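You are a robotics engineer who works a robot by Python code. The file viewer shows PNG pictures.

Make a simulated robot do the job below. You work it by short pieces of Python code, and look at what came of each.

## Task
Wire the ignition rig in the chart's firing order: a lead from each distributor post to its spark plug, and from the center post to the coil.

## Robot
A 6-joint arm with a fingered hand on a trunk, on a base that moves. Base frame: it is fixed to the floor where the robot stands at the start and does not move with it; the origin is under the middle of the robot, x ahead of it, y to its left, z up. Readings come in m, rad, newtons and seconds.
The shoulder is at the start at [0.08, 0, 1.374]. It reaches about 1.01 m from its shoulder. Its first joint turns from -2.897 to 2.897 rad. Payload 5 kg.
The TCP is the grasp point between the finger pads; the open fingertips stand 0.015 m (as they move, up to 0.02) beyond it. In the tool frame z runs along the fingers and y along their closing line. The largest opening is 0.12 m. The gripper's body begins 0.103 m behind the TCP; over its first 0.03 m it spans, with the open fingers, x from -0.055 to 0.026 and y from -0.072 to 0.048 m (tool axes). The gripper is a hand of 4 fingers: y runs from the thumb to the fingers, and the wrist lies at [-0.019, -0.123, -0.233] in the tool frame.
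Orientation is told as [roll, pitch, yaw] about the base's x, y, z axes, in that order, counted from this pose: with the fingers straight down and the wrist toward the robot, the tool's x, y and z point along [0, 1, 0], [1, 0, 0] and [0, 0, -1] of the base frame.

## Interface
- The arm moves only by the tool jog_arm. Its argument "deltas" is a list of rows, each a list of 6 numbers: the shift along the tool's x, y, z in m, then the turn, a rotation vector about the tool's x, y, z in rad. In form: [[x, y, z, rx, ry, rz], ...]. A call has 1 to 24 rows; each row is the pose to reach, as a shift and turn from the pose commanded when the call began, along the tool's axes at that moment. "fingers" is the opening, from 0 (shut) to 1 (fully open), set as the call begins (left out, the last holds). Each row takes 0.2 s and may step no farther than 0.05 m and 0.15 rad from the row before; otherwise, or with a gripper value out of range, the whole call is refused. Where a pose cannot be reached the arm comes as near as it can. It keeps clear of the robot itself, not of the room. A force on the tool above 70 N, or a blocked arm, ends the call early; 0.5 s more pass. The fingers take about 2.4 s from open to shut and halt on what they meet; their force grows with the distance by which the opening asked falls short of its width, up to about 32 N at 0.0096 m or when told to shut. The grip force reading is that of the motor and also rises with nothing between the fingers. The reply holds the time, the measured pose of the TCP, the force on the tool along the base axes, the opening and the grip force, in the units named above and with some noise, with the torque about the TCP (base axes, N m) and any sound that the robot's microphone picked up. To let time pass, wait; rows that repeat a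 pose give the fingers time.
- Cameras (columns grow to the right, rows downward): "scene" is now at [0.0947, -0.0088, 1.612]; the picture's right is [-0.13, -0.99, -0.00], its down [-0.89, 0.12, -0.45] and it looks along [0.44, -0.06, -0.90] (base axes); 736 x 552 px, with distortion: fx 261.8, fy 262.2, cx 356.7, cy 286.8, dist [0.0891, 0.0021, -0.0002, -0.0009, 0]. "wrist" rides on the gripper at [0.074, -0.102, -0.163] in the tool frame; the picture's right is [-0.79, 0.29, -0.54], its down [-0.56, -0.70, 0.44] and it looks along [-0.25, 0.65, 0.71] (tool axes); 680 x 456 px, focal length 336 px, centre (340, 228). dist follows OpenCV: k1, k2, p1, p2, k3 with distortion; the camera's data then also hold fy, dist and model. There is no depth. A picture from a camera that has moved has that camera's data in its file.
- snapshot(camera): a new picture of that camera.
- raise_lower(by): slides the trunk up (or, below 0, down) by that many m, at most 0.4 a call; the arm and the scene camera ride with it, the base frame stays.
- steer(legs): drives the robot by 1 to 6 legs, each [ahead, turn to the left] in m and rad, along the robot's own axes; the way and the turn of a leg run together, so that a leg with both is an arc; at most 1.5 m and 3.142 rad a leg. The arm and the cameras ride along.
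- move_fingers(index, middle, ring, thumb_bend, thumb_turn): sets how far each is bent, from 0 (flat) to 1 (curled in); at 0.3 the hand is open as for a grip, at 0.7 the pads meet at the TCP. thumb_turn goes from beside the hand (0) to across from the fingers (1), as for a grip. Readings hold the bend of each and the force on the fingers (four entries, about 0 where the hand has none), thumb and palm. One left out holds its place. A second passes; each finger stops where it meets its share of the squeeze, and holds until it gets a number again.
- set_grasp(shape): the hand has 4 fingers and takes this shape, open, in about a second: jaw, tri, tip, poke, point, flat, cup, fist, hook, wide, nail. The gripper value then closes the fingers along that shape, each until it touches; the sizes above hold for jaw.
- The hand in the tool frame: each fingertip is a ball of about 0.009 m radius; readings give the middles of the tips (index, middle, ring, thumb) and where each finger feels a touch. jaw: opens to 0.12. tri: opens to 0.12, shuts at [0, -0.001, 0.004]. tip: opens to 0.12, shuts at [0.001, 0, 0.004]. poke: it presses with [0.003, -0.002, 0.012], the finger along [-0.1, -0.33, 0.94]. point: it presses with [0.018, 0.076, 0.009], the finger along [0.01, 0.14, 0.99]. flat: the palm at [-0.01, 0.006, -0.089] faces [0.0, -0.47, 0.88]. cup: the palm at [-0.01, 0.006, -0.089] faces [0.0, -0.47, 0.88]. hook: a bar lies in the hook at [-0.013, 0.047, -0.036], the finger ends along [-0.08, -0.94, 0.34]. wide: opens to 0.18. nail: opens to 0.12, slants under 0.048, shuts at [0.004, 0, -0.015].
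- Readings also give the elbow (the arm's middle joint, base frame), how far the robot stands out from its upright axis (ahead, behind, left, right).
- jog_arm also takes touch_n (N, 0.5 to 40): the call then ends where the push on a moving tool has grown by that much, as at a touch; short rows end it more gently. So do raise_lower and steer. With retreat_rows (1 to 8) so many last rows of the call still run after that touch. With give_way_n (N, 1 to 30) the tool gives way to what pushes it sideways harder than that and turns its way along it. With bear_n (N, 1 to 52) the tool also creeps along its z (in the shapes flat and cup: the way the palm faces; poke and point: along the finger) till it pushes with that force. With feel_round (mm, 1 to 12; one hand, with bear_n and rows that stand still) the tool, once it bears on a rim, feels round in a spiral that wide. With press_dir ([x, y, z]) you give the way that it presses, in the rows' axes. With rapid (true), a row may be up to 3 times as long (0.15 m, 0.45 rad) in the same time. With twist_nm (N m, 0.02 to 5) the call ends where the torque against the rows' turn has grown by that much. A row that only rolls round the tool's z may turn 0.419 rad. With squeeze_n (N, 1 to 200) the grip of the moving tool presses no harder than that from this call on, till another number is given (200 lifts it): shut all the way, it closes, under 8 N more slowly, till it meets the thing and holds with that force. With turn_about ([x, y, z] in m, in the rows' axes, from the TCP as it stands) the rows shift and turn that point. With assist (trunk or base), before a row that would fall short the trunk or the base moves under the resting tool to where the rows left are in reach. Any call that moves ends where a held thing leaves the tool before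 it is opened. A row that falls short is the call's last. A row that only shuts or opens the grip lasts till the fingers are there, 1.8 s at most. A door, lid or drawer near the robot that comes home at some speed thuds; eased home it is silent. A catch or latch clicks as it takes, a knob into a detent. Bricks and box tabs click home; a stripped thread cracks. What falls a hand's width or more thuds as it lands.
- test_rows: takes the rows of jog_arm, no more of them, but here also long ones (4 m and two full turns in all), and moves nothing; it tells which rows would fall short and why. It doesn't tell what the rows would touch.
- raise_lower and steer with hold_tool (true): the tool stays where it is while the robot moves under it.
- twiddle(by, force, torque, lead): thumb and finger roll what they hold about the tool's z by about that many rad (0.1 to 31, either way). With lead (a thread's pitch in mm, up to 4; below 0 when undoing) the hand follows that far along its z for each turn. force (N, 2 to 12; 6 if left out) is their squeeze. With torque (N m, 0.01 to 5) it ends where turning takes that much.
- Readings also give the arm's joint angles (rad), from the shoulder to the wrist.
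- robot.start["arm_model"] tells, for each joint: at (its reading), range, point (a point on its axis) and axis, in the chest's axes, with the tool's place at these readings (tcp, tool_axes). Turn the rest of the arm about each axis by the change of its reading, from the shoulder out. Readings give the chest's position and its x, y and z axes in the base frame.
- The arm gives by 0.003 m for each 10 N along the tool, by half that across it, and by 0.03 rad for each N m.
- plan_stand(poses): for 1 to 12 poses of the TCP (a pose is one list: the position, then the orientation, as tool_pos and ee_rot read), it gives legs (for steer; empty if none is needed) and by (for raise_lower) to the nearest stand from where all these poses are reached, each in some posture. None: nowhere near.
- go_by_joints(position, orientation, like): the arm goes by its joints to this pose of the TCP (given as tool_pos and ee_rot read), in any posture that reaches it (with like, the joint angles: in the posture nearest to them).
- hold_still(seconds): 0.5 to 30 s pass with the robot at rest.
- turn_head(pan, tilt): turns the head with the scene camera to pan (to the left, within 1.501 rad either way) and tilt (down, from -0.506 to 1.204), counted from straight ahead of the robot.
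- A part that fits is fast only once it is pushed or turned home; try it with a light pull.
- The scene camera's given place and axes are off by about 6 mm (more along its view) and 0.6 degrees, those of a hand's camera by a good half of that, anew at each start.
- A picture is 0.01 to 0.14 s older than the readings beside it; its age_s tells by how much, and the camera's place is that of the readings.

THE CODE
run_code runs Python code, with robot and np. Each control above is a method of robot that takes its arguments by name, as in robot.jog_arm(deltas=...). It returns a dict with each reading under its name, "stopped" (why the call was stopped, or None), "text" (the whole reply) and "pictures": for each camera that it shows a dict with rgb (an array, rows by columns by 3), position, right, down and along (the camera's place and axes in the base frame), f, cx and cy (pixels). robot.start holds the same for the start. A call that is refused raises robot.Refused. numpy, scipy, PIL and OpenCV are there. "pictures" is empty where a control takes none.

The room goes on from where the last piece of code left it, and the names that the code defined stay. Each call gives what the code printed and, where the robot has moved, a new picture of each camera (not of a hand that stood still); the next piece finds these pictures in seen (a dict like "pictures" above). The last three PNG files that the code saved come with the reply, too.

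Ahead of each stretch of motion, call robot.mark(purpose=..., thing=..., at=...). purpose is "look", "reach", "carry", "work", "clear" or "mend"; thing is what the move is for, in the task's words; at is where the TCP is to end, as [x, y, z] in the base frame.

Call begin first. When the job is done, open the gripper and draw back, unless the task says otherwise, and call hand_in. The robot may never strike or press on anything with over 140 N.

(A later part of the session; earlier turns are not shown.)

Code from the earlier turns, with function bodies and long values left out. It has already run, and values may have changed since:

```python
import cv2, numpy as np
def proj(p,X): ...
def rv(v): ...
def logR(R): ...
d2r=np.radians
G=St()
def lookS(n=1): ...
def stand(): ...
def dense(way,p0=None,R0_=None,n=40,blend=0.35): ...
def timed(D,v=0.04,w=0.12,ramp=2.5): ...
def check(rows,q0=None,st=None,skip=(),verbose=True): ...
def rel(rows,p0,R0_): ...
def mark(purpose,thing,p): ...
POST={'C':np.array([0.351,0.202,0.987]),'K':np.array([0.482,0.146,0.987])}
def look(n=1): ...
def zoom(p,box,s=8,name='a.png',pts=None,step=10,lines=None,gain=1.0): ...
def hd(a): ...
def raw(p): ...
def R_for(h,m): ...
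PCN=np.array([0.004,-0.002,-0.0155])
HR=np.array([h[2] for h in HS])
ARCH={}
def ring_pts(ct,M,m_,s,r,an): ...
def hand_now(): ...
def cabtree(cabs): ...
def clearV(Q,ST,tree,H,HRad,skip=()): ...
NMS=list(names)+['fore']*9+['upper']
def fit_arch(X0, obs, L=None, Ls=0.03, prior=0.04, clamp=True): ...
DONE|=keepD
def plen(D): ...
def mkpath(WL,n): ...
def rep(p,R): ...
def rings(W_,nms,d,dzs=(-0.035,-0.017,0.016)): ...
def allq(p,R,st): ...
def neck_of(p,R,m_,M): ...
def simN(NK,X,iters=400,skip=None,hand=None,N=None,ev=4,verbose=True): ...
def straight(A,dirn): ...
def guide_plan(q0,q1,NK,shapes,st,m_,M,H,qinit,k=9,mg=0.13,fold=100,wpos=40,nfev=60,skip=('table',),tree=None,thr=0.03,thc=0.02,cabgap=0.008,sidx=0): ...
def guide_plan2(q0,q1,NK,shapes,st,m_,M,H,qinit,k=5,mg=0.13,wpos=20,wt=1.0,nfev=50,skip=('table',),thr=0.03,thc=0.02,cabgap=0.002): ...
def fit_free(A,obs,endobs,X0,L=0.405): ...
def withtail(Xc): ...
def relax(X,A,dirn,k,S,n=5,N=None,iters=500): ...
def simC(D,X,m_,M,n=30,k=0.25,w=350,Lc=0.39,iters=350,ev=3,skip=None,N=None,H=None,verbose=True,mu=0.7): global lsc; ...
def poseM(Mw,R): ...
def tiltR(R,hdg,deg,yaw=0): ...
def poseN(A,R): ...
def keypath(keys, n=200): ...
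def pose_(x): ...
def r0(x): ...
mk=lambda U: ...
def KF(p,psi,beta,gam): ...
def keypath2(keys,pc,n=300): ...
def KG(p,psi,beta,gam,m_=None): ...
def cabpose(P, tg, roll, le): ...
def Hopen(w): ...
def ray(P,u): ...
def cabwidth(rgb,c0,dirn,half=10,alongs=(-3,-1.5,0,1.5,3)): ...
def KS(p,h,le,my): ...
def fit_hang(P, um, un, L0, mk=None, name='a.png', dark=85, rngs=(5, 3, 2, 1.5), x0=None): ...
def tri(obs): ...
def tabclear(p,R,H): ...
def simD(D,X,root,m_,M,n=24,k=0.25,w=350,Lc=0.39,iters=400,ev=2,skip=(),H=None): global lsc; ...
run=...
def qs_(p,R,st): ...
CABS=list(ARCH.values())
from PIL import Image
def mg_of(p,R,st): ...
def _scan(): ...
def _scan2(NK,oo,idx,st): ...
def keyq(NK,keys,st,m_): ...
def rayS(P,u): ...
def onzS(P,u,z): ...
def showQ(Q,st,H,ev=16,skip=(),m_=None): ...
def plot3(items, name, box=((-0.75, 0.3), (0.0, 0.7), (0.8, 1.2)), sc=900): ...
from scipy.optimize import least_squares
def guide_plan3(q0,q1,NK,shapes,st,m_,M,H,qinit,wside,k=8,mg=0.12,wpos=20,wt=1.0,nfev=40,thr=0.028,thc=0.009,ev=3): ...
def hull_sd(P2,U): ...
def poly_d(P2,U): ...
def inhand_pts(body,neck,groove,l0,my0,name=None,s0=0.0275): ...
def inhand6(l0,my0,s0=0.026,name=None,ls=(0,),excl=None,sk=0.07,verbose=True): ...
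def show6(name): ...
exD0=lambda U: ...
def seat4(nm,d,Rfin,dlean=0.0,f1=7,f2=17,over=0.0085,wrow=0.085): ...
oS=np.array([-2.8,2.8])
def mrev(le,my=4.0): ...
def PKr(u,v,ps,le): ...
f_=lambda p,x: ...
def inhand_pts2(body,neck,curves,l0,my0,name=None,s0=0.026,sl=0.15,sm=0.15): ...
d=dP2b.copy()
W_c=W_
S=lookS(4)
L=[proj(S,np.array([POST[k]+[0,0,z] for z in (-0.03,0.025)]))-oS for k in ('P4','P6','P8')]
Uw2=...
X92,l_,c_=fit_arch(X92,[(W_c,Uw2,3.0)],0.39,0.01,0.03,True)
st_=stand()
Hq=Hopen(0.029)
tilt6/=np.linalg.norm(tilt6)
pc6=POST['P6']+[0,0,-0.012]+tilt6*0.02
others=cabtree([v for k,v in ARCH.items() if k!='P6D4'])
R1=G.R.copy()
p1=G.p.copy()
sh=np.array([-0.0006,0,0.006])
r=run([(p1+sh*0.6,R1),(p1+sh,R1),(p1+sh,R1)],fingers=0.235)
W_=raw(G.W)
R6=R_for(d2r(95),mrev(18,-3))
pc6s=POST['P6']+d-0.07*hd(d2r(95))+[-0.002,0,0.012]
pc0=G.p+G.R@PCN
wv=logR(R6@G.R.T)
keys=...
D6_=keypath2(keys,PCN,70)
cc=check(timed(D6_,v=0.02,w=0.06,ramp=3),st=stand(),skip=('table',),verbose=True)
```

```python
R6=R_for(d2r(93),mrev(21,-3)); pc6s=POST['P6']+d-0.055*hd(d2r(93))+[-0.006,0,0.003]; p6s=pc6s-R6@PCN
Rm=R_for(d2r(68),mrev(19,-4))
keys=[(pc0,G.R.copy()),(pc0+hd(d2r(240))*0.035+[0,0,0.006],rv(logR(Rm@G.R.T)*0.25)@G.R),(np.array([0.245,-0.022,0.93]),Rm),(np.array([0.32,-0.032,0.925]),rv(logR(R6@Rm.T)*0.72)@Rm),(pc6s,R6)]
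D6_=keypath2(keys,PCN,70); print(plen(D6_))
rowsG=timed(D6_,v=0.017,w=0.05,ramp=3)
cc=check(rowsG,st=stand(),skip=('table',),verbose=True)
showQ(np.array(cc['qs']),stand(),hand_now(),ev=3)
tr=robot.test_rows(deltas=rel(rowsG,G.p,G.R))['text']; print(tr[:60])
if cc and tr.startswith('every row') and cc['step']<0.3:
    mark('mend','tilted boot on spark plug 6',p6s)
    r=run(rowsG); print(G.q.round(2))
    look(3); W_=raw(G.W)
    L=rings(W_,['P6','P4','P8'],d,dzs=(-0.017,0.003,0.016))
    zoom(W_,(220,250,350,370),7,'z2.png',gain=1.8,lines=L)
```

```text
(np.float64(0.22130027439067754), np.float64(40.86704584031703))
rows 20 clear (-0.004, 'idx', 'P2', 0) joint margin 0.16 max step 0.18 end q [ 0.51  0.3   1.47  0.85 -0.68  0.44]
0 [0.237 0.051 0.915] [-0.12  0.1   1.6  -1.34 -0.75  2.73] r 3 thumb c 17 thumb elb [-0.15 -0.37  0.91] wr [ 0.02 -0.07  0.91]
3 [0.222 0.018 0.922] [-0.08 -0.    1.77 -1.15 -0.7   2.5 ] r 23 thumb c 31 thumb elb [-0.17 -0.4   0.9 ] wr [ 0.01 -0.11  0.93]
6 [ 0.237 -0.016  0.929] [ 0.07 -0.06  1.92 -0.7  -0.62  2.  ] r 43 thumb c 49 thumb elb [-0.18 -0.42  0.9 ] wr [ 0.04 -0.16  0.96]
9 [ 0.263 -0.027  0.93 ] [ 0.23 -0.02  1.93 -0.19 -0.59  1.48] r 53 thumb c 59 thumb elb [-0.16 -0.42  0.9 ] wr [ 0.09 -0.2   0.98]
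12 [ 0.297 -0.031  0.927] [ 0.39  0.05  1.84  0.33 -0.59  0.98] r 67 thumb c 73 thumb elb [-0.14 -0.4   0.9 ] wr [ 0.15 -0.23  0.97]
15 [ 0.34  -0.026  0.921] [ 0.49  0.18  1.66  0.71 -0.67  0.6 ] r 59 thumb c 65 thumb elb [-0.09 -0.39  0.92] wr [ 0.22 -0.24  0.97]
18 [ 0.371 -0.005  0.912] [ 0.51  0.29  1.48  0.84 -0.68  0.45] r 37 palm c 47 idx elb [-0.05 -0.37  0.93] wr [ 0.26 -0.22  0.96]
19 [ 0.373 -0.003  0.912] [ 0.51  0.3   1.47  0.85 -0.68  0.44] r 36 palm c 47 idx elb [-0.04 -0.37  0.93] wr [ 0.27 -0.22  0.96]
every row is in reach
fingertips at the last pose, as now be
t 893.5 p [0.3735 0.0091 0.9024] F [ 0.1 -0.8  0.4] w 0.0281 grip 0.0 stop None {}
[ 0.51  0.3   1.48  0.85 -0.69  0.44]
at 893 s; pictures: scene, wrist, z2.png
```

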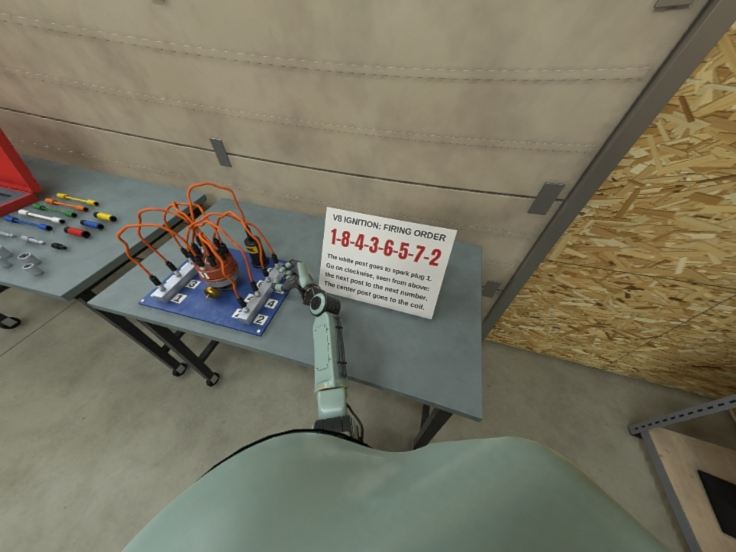

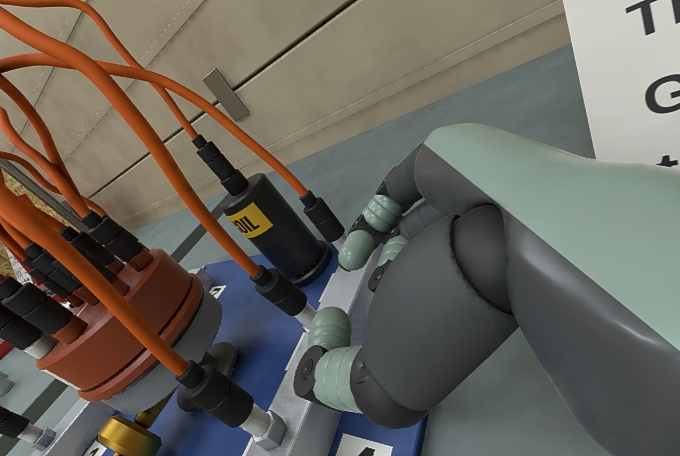

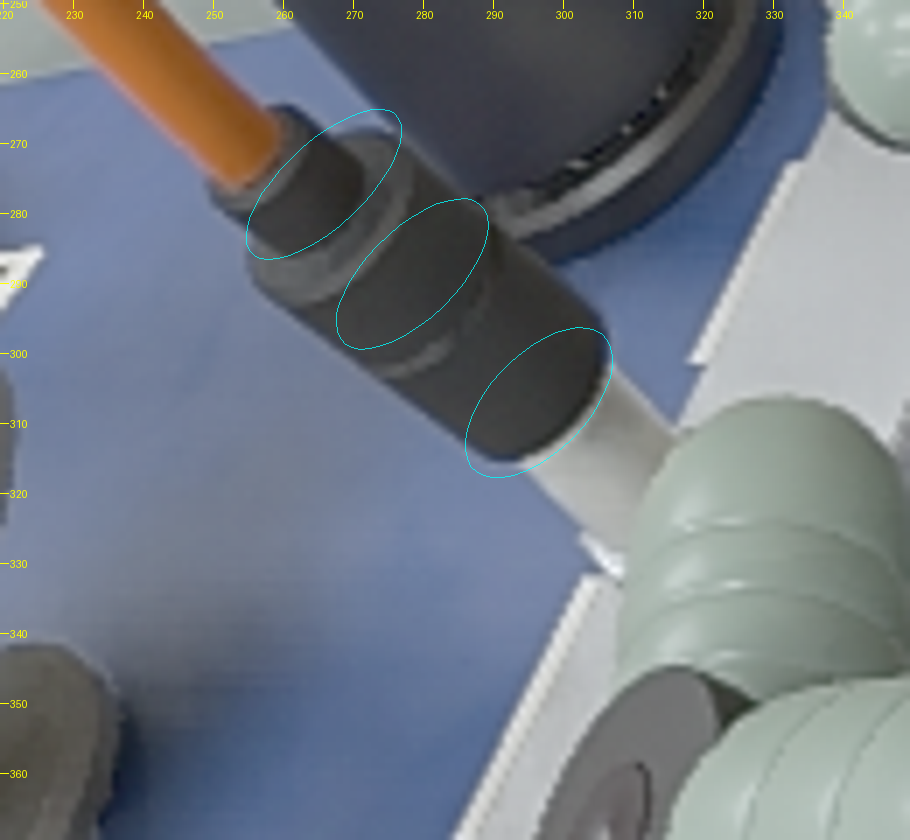

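```python
def boot_pts_fit(obs,M0,name=None):
    an=np.linspace(-np.pi,np.pi,73)
    def pose(x): 
        mm=np.array([x[3],x[4],-1.0]); return np.array(x[:3]),mm/np.linalg.norm(mm)
    x0=np.r_[M0,0,0]; sig=np.array([0.003,0.003,0.003,0.4,0.4])
    def res(x):
        M,mm=pose(x); o=[]
        for P,body,neck,curves in obs:
            rp=lambda s,r,a=an: proj(P,ring_pts(P,M,mm,s,r,a))
            o.append(hull_sd(np.r_[rp(0,0.00885),rp(0.033,0.00885)],body)/0.4)
            if len(neck): o.append(hull_sd(np.r_[rp(0.03,0.0054),rp(0.0425,0.0054)],neck)/0.6)
            for s_,r_,U in curves: o.append(poly_d(rp(s_,r_,np.linspace(-1.7,1.7,25)),np.array(U,float))/0.8)
        return np.r_[np.concatenate(o),(x-x0)/sig]
    J=lambda x: np.array([(res(x+np.eye(5)[i]*sig[i]*0.02)-res(x-np.eye(5)[i]*sig[i]*0.02))/(sig[i]*0.04) for i in range(5)]).T
    s=least_squares(res,x0,x_scale=sig,jac=J,loss='soft_l1'); M,mm=pose(s.x)
    print('mouth',M.round(4),'up dir',(-mm).round(3),'tilt %.1f'%np.degrees(np.arccos(-mm[2])),'res',np.abs(res(s.x)).mean().round(2))
    return M,mm
T6=POST['P6']+d
ob1=(W_,[(256,289.5),(265,296),(275,304),(285,312),(291,315.5),(298,313),(304,306),(306,299),(279,270.5),(288,278.5),(297,287.5),(304,294.5),(272,267.8),(254.5,285)],[(250,277.5),(264,266),(258,264.3)],[(0.0322,0.00885,[(278,277),(273,287),(264,292.7)])])
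ob2=(W_c,[(321,210),(326,217),(331,223),(345,210),(350,217),(353,221)],[(317.5,199),(320,202.5)],[(0.0322,0.00885,[(322.5,210.5),(329,208.3),(335,202)])])
M6,m6=boot_pts_fit([ob1],T6-[0,0,0.017]); print((M6-T6).round(4))
M6,m6=boot_pts_fit([ob1,ob2],T6-[0,0,0.017]); print((M6-T6).round(4))
an=np.linspace(-np.pi,np.pi,60)
L=rings(W_,['P4','P8','K','D6','D7'],d,dzs=(-0.017,0.016))+[proj(W_,ring_pts(W_,M6,m6,s_,0.00885,an)) for s_ in (0,0.033)]+[proj(W_,np.array([POST[k]+d+[0,0,z] for z in (-0.017,-0.045)])) for k in ('P4','P6')]
zoom(W_,(60,120,370,456),3.2,'z2.png',gain=1.6,lines=L)
```

```text
mouth [0.3793 0.0542 0.8918] up dir [-0.168 -0.157  0.973] tilt 13.3 res 0.67
[ 0.0027  0.0028 -0.0165]
mouth [0.3788 0.0533 0.8925] up dir [-0.175 -0.164  0.971] tilt 13.9 res 0.72
[ 0.0023  0.0018 -0.0159]
at 893 s; pictures: z2.png
```

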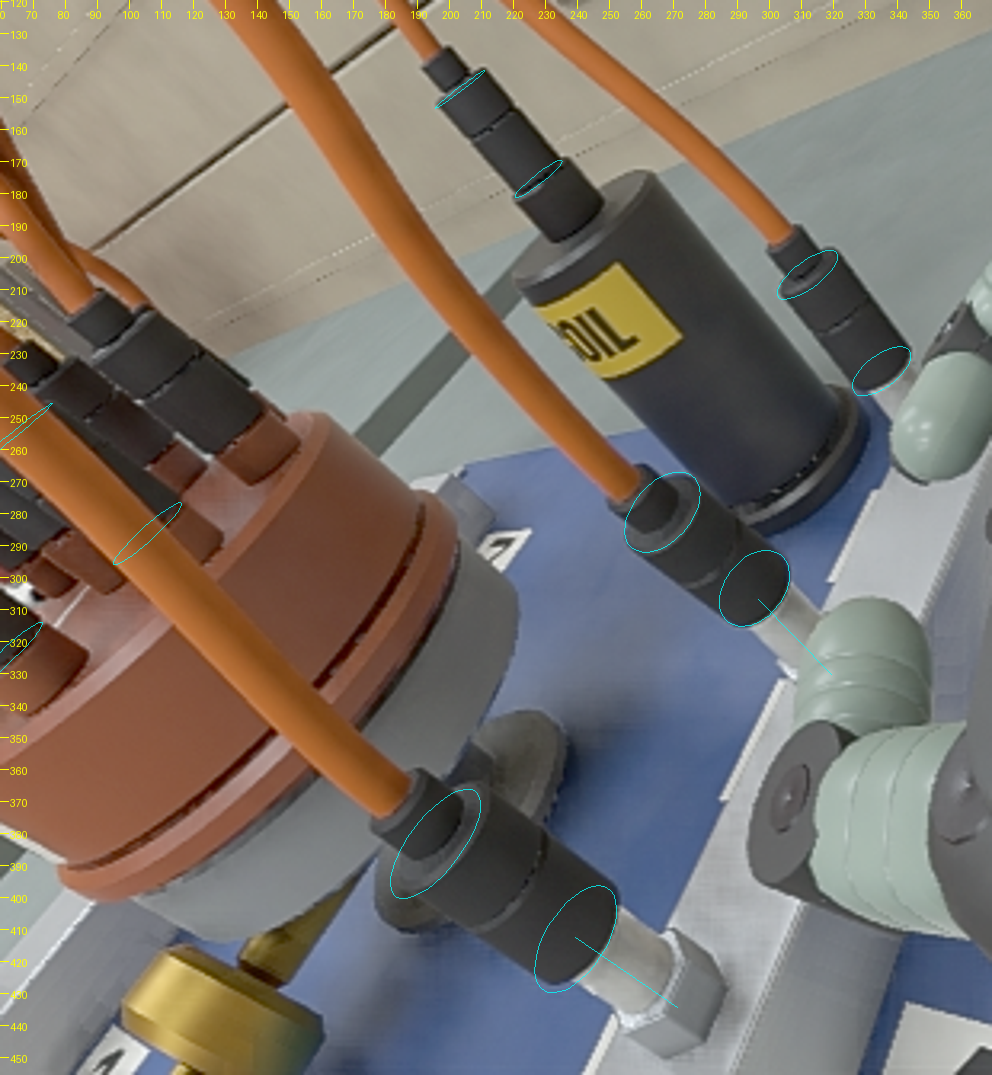

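```python
pcg=M6-m6*0.026+[0,0,0.0]; R6g=R_for(d2r(94),mrev(21,-3)); p6g=pcg-R6g@PCN
print((pcg-T6).round(4))
D_=dense([(p6g-hd(d2r(94))*0.02+[0,0,0.001],R6g),(p6g,R6g)])
rows=timed(D_,v=0.009,w=0.04,ramp=2)
cc=check(rows,st=stand(),skip=('table','P6'),verbose=True)
mark('mend','tilted boot on spark plug 6',p6g)
r=run(rows,touch_n=4)
if not r['stopped']:
    r=run([(G.p,G.R)]*4,fingers=0.0,squeeze_n=7); print(r['finger forces'])
look(2); W_=raw(G.W)
print('pinch rel',(G.p+G.R@PCN-T6).round(4))
zoom(W_,(280,230,410,350),7,'z2.png',gain=2.0,lines=rings(W_,['P6'],d,dzs=(-0.017,0.003,0.016)))
```

```text
[-0.0023 -0.0024  0.0093]
rows 8 clear (0.014, 'thumb', 'P4', 7) joint margin 0.55 max step 0.02 end q [ 0.43  0.38  1.38  0.8  -0.62  0.49]
t 896.3 p [0.3752 0.0611 0.9091] F [ 0.3  0.3 -0.6] w 0.0281 grip 0.1 stop None {}
t 898.5 p [0.3754 0.0611 0.909 ] F [2.  0.1 0.5] w 0.0124 grip 7.1 stop None {'touch': [[0.004, 0.0067, -0.0127], None, None, [0.0035, -0.0109, -0.0164]]}
[5.8, 0.1, 0.0, 0.0, 4.9, 0.0]
pinch rel [-0.0007 -0.0037  0.0095]
at 899 s; pictures: scene, wrist, z2.png
```

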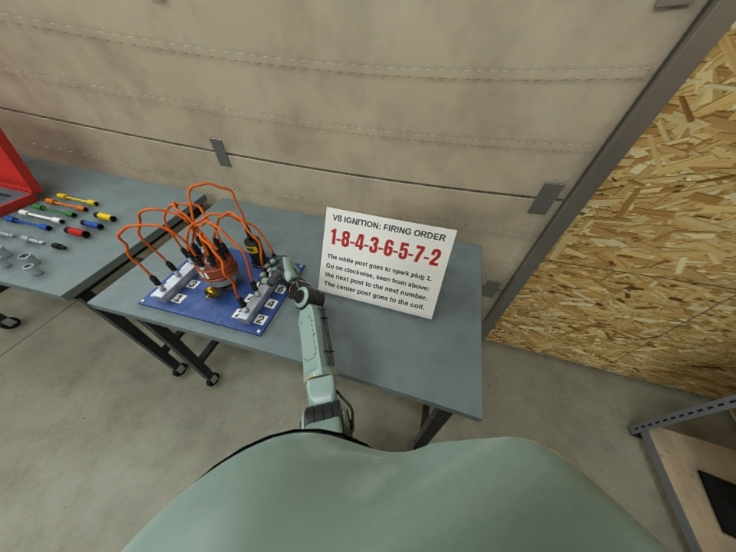

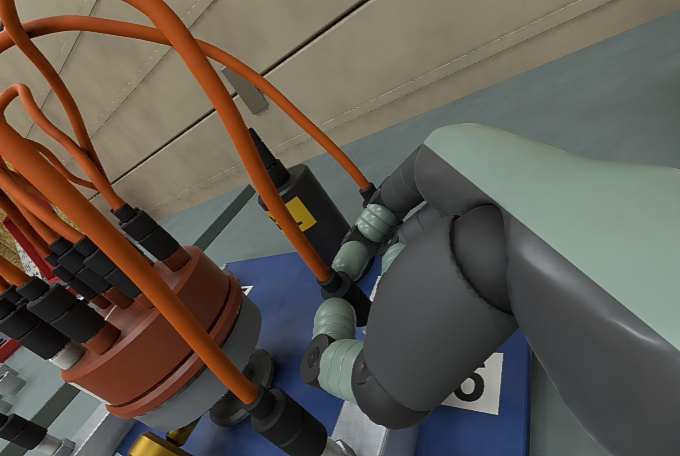

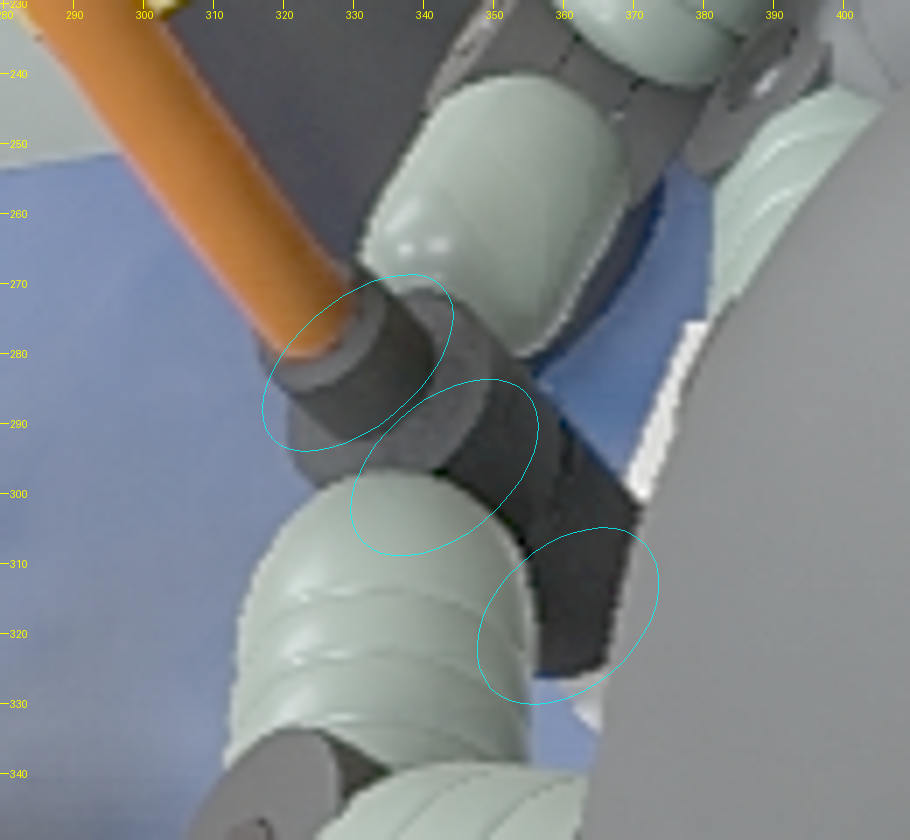

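```python
p1=G.p.copy(); R1=G.R.copy(); sh=np.array([0.0018,0.0048,0])
rows=[(p1,R1)]+[(p1+sh*k-[0,0,z],R1) for k,z in ((0.3,0.001),(0.6,0.002),(0.9,0.0035),(1,0.005),(1,0.0065),(1,0.008))]
r=run(rows,fingers=0.0,squeeze_n=28,touch_n=14)
print(r.get('heard'),r['finger forces'],r['ft_torque'])
look(2); W_=raw(G.W)
print('pinch rel',(G.p+G.R@PCN-T6).round(4))
zoom(W_,(280,230,410,350),7,'z2.png',gain=2.0,lines=rings(W_,['P6'],d,dzs=(-0.017,0.003,0.016)))
```

```text
t 900.2 p [0.376  0.0642 0.9075] F [-0.7 -3.1  9.2] w 0.0113 grip 28.1 stop None {'touch': [[0.0063, 0.0072, -0.0137], None, None, [0.004, -0.0098, -0.0171]]}
None [27.3, 0.0, 0.0, 0.1, 26.6, 0.0] [-0.13, -0.04, -0.01]
pinch rel [-0.0002 -0.0005  0.0066]
at 900 s; pictures: scene, wrist, z2.png
```

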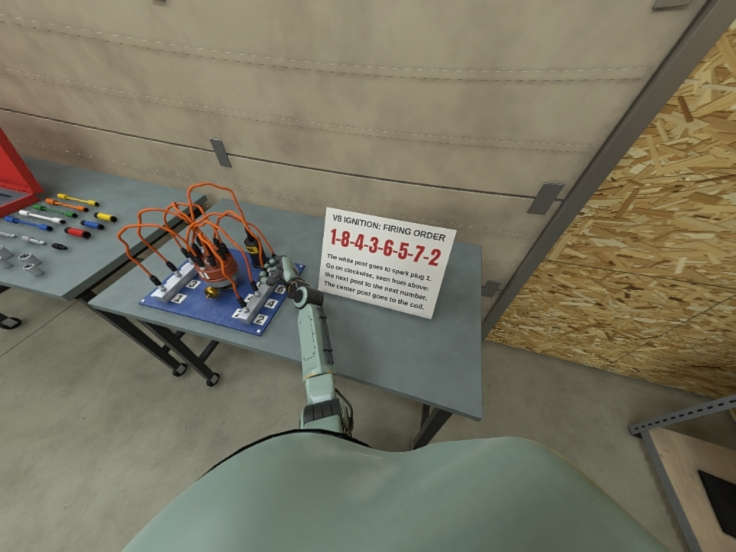

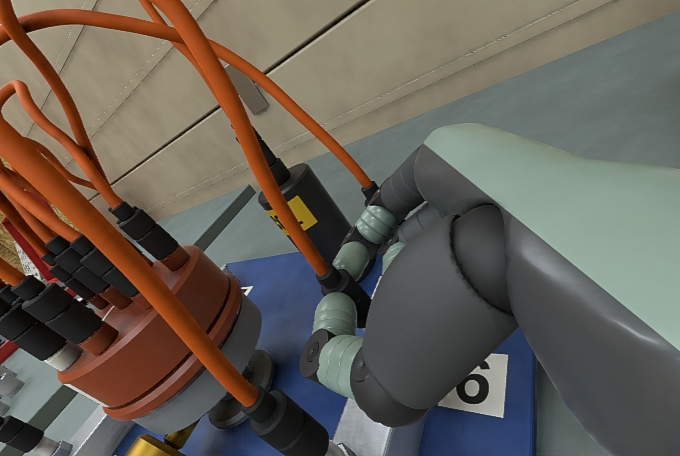

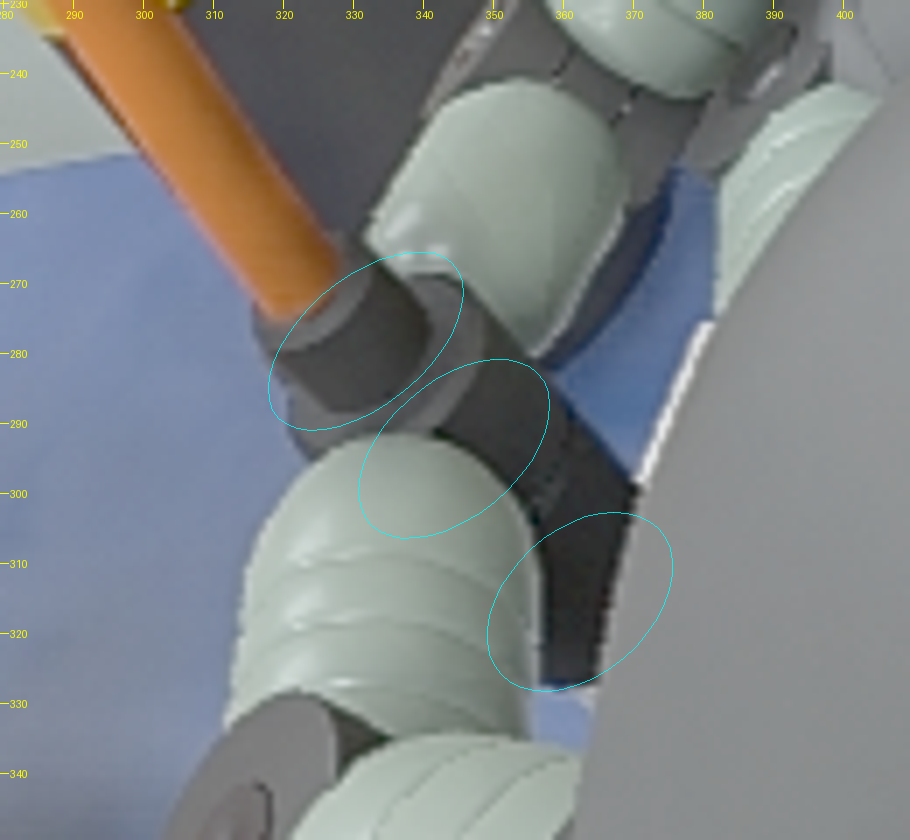

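```python
ob=(W_,[(346.5,270.5),(352,277),(358,284),(365,292.3),(370,298),(341,268.3),(320.3,287),(321,291),(323.5,295),(359,327.5),(363,327.3)],[(334,266.5),(338,270.5),(316.5,278),(319.5,283),(329,262.5),(315.5,274)],[(0.0322,0.00885,[(348.5,278),(346.5,285),(341,291.5)]),(0.0333,0.0056,[(341,277),(338,284.5),(330,288.5)])])
M6b,m6b=boot_pts_fit([ob],T6-[0,0,0.017]); print((M6b-T6).round(4))
zoom(W_,(300,250,390,340),9,'z2.png',gain=2.2,lines=[proj(W_,ring_pts(W_,M6b,m6b,s_,r_,an)) for s_,r_ in ((0,0.00885),(0.0198,0.00885),(0.033,0.00885),(0.0425,0.0054))],step=5)
```

```text
mouth [0.379  0.0525 0.8891] up dir [-0.085 -0.036  0.996] tilt 5.3 res 0.53
[ 0.0024  0.0011 -0.0193]
at 900 s; pictures: z2.png
```

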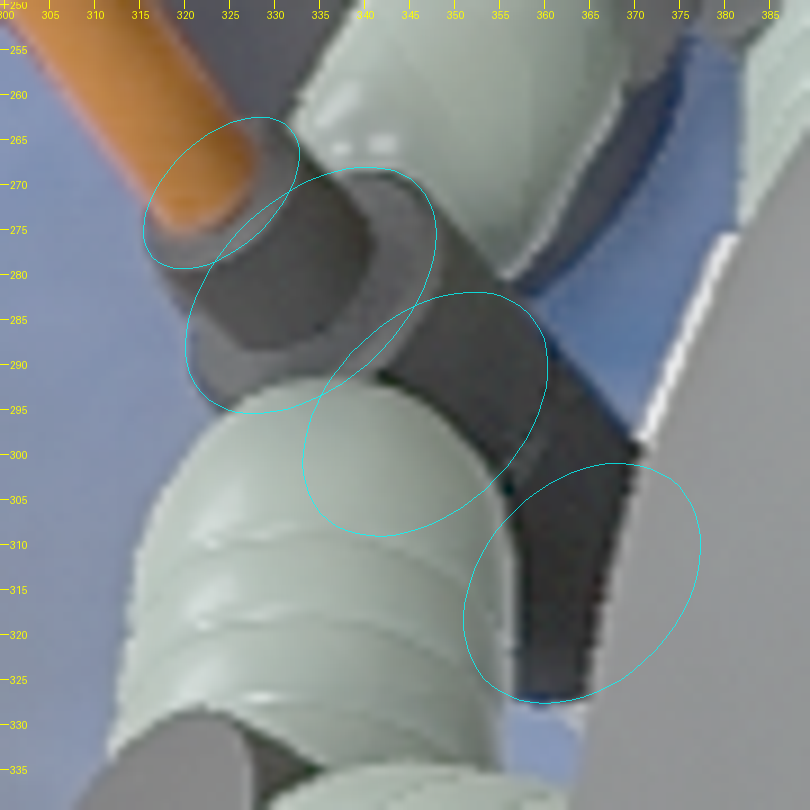

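```python
p1=G.p.copy(); R1=G.R.copy()
rows=[(p1+np.array([0.0012,0,0])*min(1,z/0.006)+[0,0,z],R1) for z in (0.003,0.006,0.009,0.0115,0.0115,0.0115)]
r=run(rows)
print(r.get('heard'),r['finger forces'],r['ft_torque'])
look(2); W_=raw(G.W)
print('pinch rel',(G.p+G.R@PCN-T6).round(4))
zoom(W_,(280,230,410,350),7,'z2.png',gain=2.0,lines=rings(W_,['P6'],d,dzs=(-0.017,0.003,0.016)))
```

```text
t 901.5 p [0.3767 0.0646 0.9093] F [-1.7 -5.9 -5.6] w 0.0096 grip 27.5 stop None {'touch': [[0.0054, 0.0072, -0.0145], None, None, [0.0033, -0.0098, -0.0166]]}
None [23.5, 0.1, 0.0, 0.1, 26.4, 0.1] [0.01, 0.07, -0.03]
pinch rel [ 0.0016 -0.0003  0.0087]
at 902 s; pictures: scene, wrist, z2.png
```

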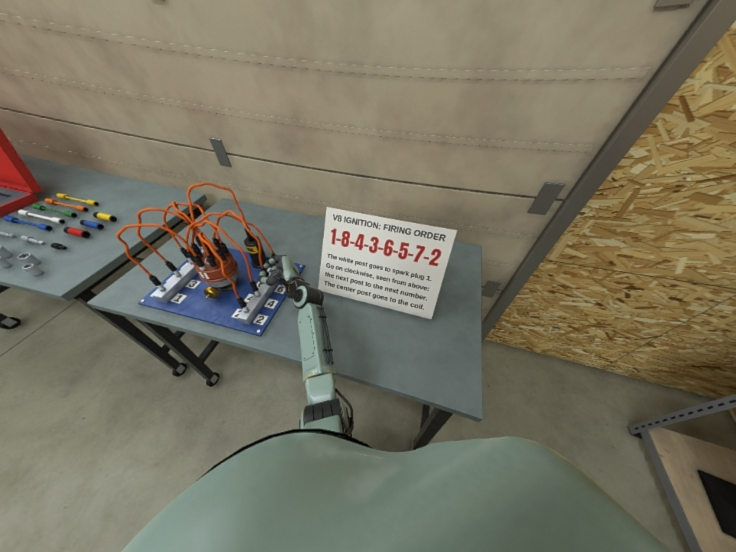

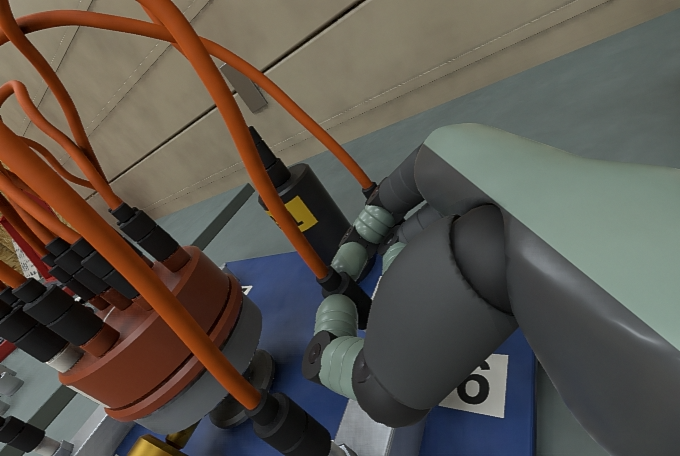

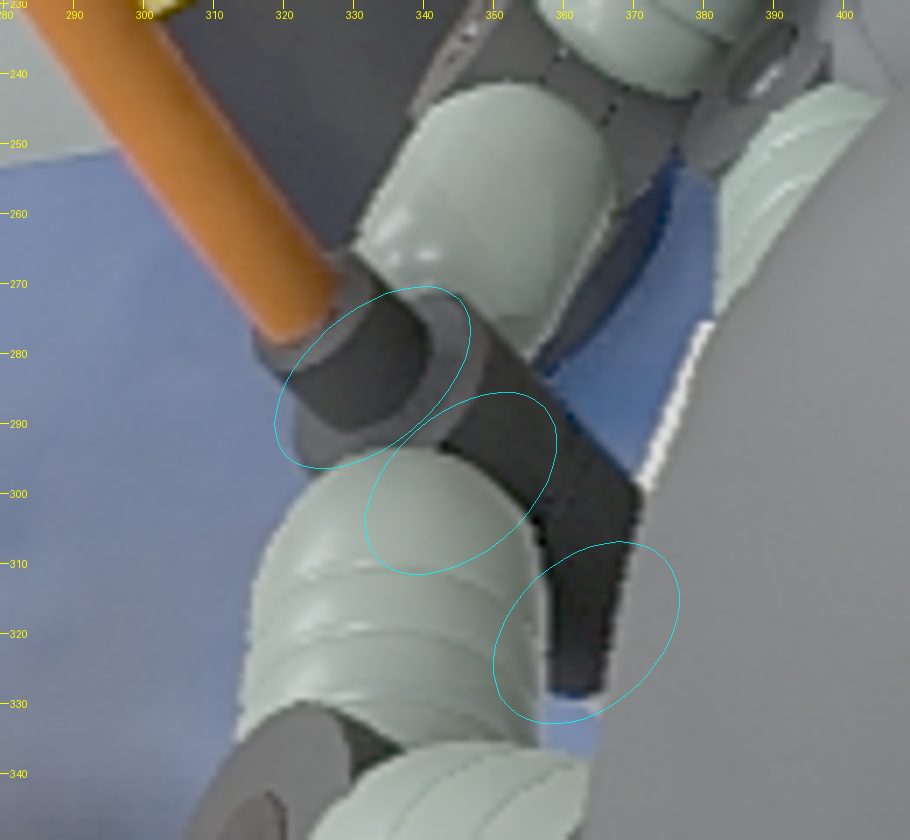

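```python
p1=G.p.copy(); R1=G.R.copy(); sh=np.array([-0.0005,-0.002,-0.005])
mark('clear','lead on spark plug 6',p1-hd(d2r(90))*0.06)
r=run([(p1+sh*0.7,R1),(p1+sh,R1),(p1+sh,R1)],fingers=0.235)
print(r.get('heard'),r['finger forces'])
look(2); W_=raw(G.W)
zoom(W_,(300,250,390,340),9,'z2.png',gain=2.2,lines=rings(W_,['P6'],d,dzs=(-0.017,0.003,0.016)),step=5)
```

```text
t 902.7 p [0.3775 0.0644 0.9072] F [-0.3  0.1  0.4] w 0.0288 grip 0.0 stop None {}
None [0.0, 0.0, 0.0, 0.1, 0.1, 0.0]
at 903 s; pictures: scene, wrist, z2.png
```

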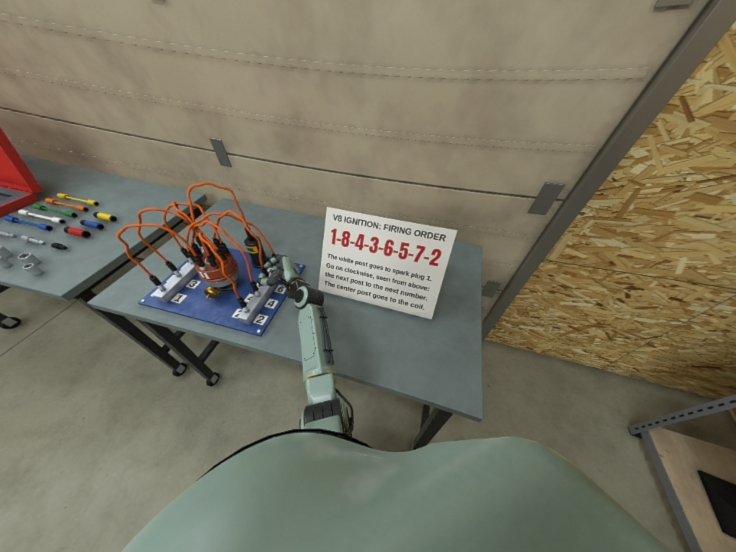

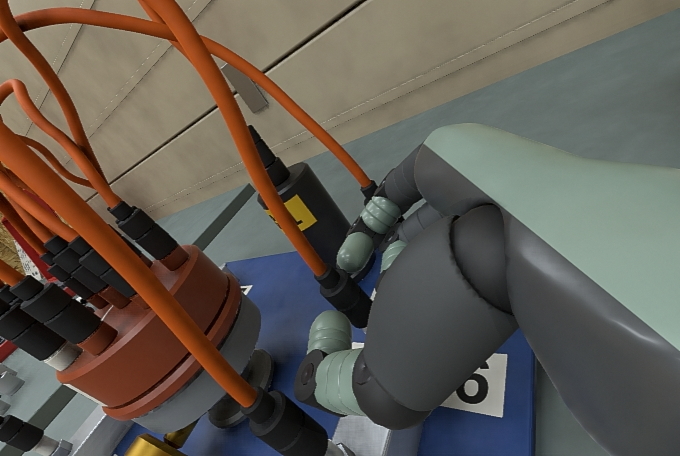

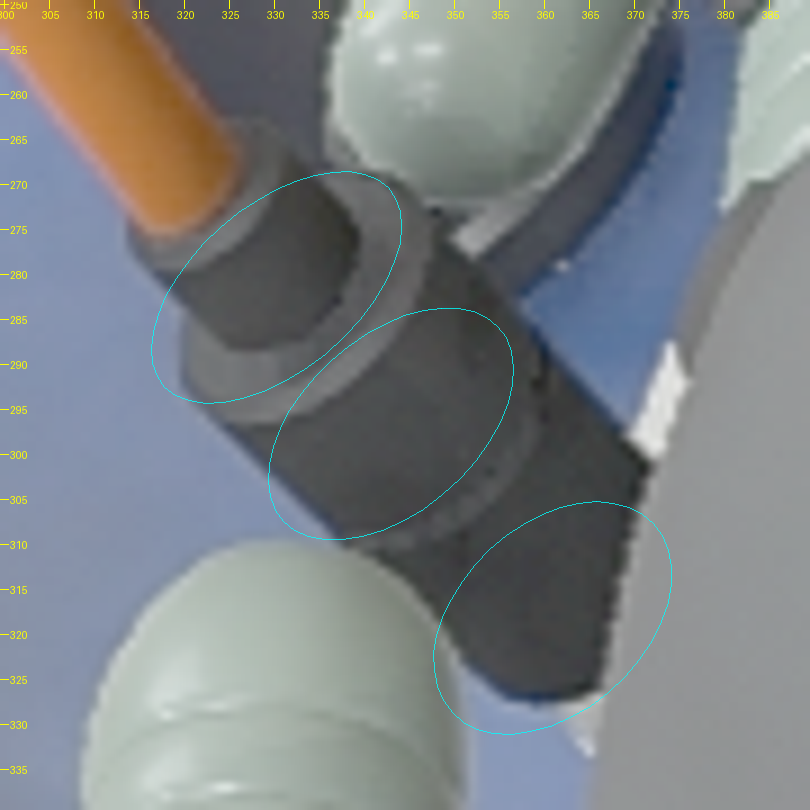

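```python
pc0=G.p+G.R@PCN; st_=stand()
for pe in ((0.24,-0.24,1.02),(0.22,-0.2,1.04),(0.25,-0.28,1.04)):
    for hh,le in ((93,21),(75,25),(60,30),(75,40)):
        R=R_for(d2r(hh),mrev(le,-3)); gg,q=mg_of(np.array(pe)-R@PCN,R,st_)
        print(pe,hh,le,'%.2f'%gg,None if q is None else q.round(2))
```

```text
(0.24, -0.24, 1.02) 93 21 0.18 [ 1.03 -0.04  2.24  1.03 -1.32  0.5 ]
(0.24, -0.24, 1.02) 75 25 0.05 [ 0.86 -0.17  2.42  0.58 -1.11  0.79]
(0.24, -0.24, 1.02) 60 30 0.02 [ 0.61 -0.2   2.51  0.01 -1.11  1.19]
(0.24, -0.24, 1.02) 75 40 0.07 [ 0.78 -0.05  2.49  0.34 -1.42  0.81]
(0.22, -0.2, 1.04) 93 21 0.16 [ 0.9  -0.06  2.33  0.92 -1.27  0.62]
(0.22, -0.2, 1.04) 75 25 0.05 [ 0.69 -0.17  2.49  0.39 -1.11  0.96]
(0.22, -0.2, 1.04) 60 30 0.02 [ 0.42 -0.16  2.55 -0.18 -1.2   1.33]
(0.22, -0.2, 1.04) 75 40 0.02 [ 0.62 -0.02  2.55  0.19 -1.47  0.93]
(0.25, -0.28, 1.04) 93 21 0.24 [ 1.15  0.02  2.24  1.1  -1.43  0.51]
(0.25, -0.28, 1.04) 75 25 0.11 [ 1.02 -0.11  2.44  0.7  -1.24  0.74]
(0.25, -0.28, 1.04) 60 30 0.02 [ 0.79 -0.16  2.55  0.18 -1.2   1.06]
(0.25, -0.28, 1.04) 75 40 0.06 [ 0.93  0.01  2.51  0.47 -1.52  0.76]
at 903 s; pictures: none, as the robot has not moved
```

```python
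R1=G.R.copy(); Re=R_for(d2r(93),mrev(21,-3))
keys=[(pc0,R1),(pc0+[-0.002,-0.04,0.006],R1),(np.array([0.345,-0.04,0.945]),Re),(np.array([0.295,-0.11,0.985]),Re),(np.array([0.245,-0.25,1.03]),Re)]
Dw=keypath2(keys,PCN,90)
k_=int(np.argmin([np.linalg.norm(p+R@PCN-np.array([0.32,-0.072,0.965])) for p,R in Dw]))
rows1=timed(Dw[:k_+1],v=0.022,w=0.06,ramp=2.5); rows2=timed(Dw[k_:],v=0.025,w=0.06,ramp=3)
c1=check(rows1,st=stand(),skip=('table',),verbose=True); showQ(np.array(c1['qs']),stand(),hand_now(),ev=2)
c2=check(rows2,q0=c1['q'],st=stand(),skip=('table',),verbose=True); showQ(np.array(c2['qs']),stand(),Hopen(0.12),ev=2)
print(robot.test_rows(deltas=rel(rows1+rows2,G.p,G.R))['text'][:40],len(rows1),len(rows2))
```

```text
rows 10 clear (-0.004, 'idx', 'P6', 0) joint margin 0.37 max step 0.08 end q [ 0.61  0.15  1.84  0.79 -0.9   0.57]
0 [0.377 0.046 0.916] [ 0.44  0.38  1.37  0.81 -0.63  0.47] r 6 thumb c 15 idx elb [-0.02 -0.34  0.94] wr [ 0.27 -0.18  0.97]
2 [0.376 0.016 0.921] [ 0.49  0.34  1.44  0.83 -0.69  0.46] r 21 idx c 28 idx elb [-0.03 -0.36  0.94] wr [ 0.27 -0.21  0.97]
4 [ 0.362 -0.018  0.933] [ 0.53  0.27  1.58  0.81 -0.76  0.5 ] r 49 palm c 54 idx elb [-0.05 -0.38  0.93] wr [ 0.26 -0.24  0.98]
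6 [ 0.34  -0.047  0.949] [ 0.57  0.2   1.72  0.79 -0.83  0.54] r 71 ring c 80 idx elb [-0.08 -0.39  0.92] wr [ 0.23 -0.27  1.  ]
8 [ 0.323 -0.069  0.962] [ 0.6   0.15  1.83  0.79 -0.89  0.57] r 92 ring c 102 idx elb [-0.09 -0.4   0.91] wr [ 0.22 -0.29  1.01]
9 [ 0.321 -0.071  0.964] [ 0.61  0.15  1.84  0.79 -0.9   0.57] r 94 ring c 104 idx elb [-0.09 -0.4   0.91] wr [ 0.21 -0.29  1.01]
rows 12 clear (0.097, 'ring', 'chart', 0) joint margin 0.21 max step 0.06 end q [ 1.06 -0.01  2.25  1.04 -1.35  0.52]
0 [ 0.319 -0.074  0.966] [ 0.61  0.14  1.85  0.79 -0.91  0.57] r 96 idx c 98 idx elb [-0.1  -0.4   0.91] wr [ 0.21 -0.29  1.02]
2 [ 0.302 -0.097  0.979] [ 0.65  0.1   1.95  0.79 -0.97  0.59] r 109 idx c 118 idx elb [-0.11 -0.41  0.91] wr [ 0.19 -0.32  1.03]
4 [ 0.283 -0.135  0.996] [ 0.73  0.05  2.06  0.84 -1.06  0.58] r 131 idx c 155 idx elb [-0.13 -0.42  0.9 ] wr [ 0.17 -0.35  1.05]
6 [ 0.266 -0.175  1.01 ] [ 0.84  0.01  2.15  0.9  -1.17  0.56] r 152 idx c 196 idx elb [-0.14 -0.43  0.9 ] wr [ 0.16 -0.4   1.06]
8 [ 0.252 -0.217  1.023] [ 0.96 -0.01  2.22  0.98 -1.27  0.54] r 168 fore c 239 idx elb [-0.15 -0.43  0.9 ] wr [ 0.14 -0.44  1.07]
10 [ 0.245 -0.246  1.029] [ 1.05 -0.01  2.24  1.04 -1.34  0.52] r 174 fore c 269 idx elb [-0.15 -0.44  0.9 ] wr [ 0.14 -0.47  1.08]
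11 [ 0.245 -0.25   1.03 ] [ 1.06 -0.01  2.25  1.04 -1.35  0.52] r 174 fore c 272 idx elb [-0.15 -0.44  0.9 ] wr [ 0.14 -0.47  1.08]
every row is in reach
fingertips at the  10 12
at 903 s; pictures: scene, wrist
```

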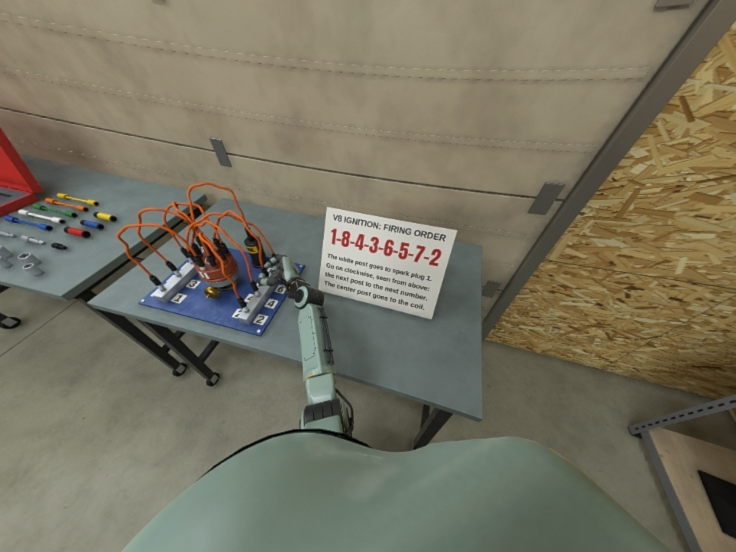

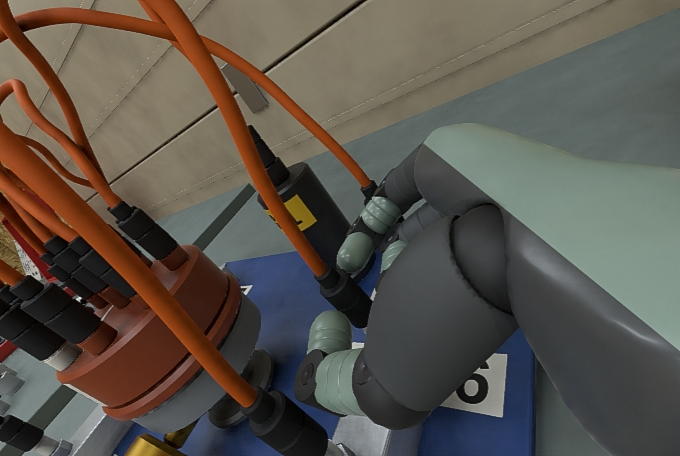

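```python
mark('clear','wired ignition rig',rows2[-1][0])
r=run(rows1); look(2); W_m=raw(G.W)
if not r['stopped']:
    r=run(rows2,fingers=1.0)
look(3); W_e=raw(G.W); S=lookS(4)
Image.fromarray(W_m['rgb']).resize((1360,912),Image.LANCZOS).save('wm.png')
Image.fromarray(W_e['rgb']).resize((1360,912),Image.LANCZOS).save('we.png')
zoom(S,(105,170,320,345),6,'z.png',gain=1.3)
```

```text
t 905.1 p [ 0.3218 -0.0575  0.956 ] F [-0.6  0.2 -0.6] w 0.0302 grip 0.1 stop None {}
t 907.9 p [ 0.2472 -0.2363  1.0218] F [ 0.2 -1.  -0.4] w 0.112 grip 0.1 stop None {}
at 912 s; pictures: scene, wrist, wm.png, we.png, z.png
```

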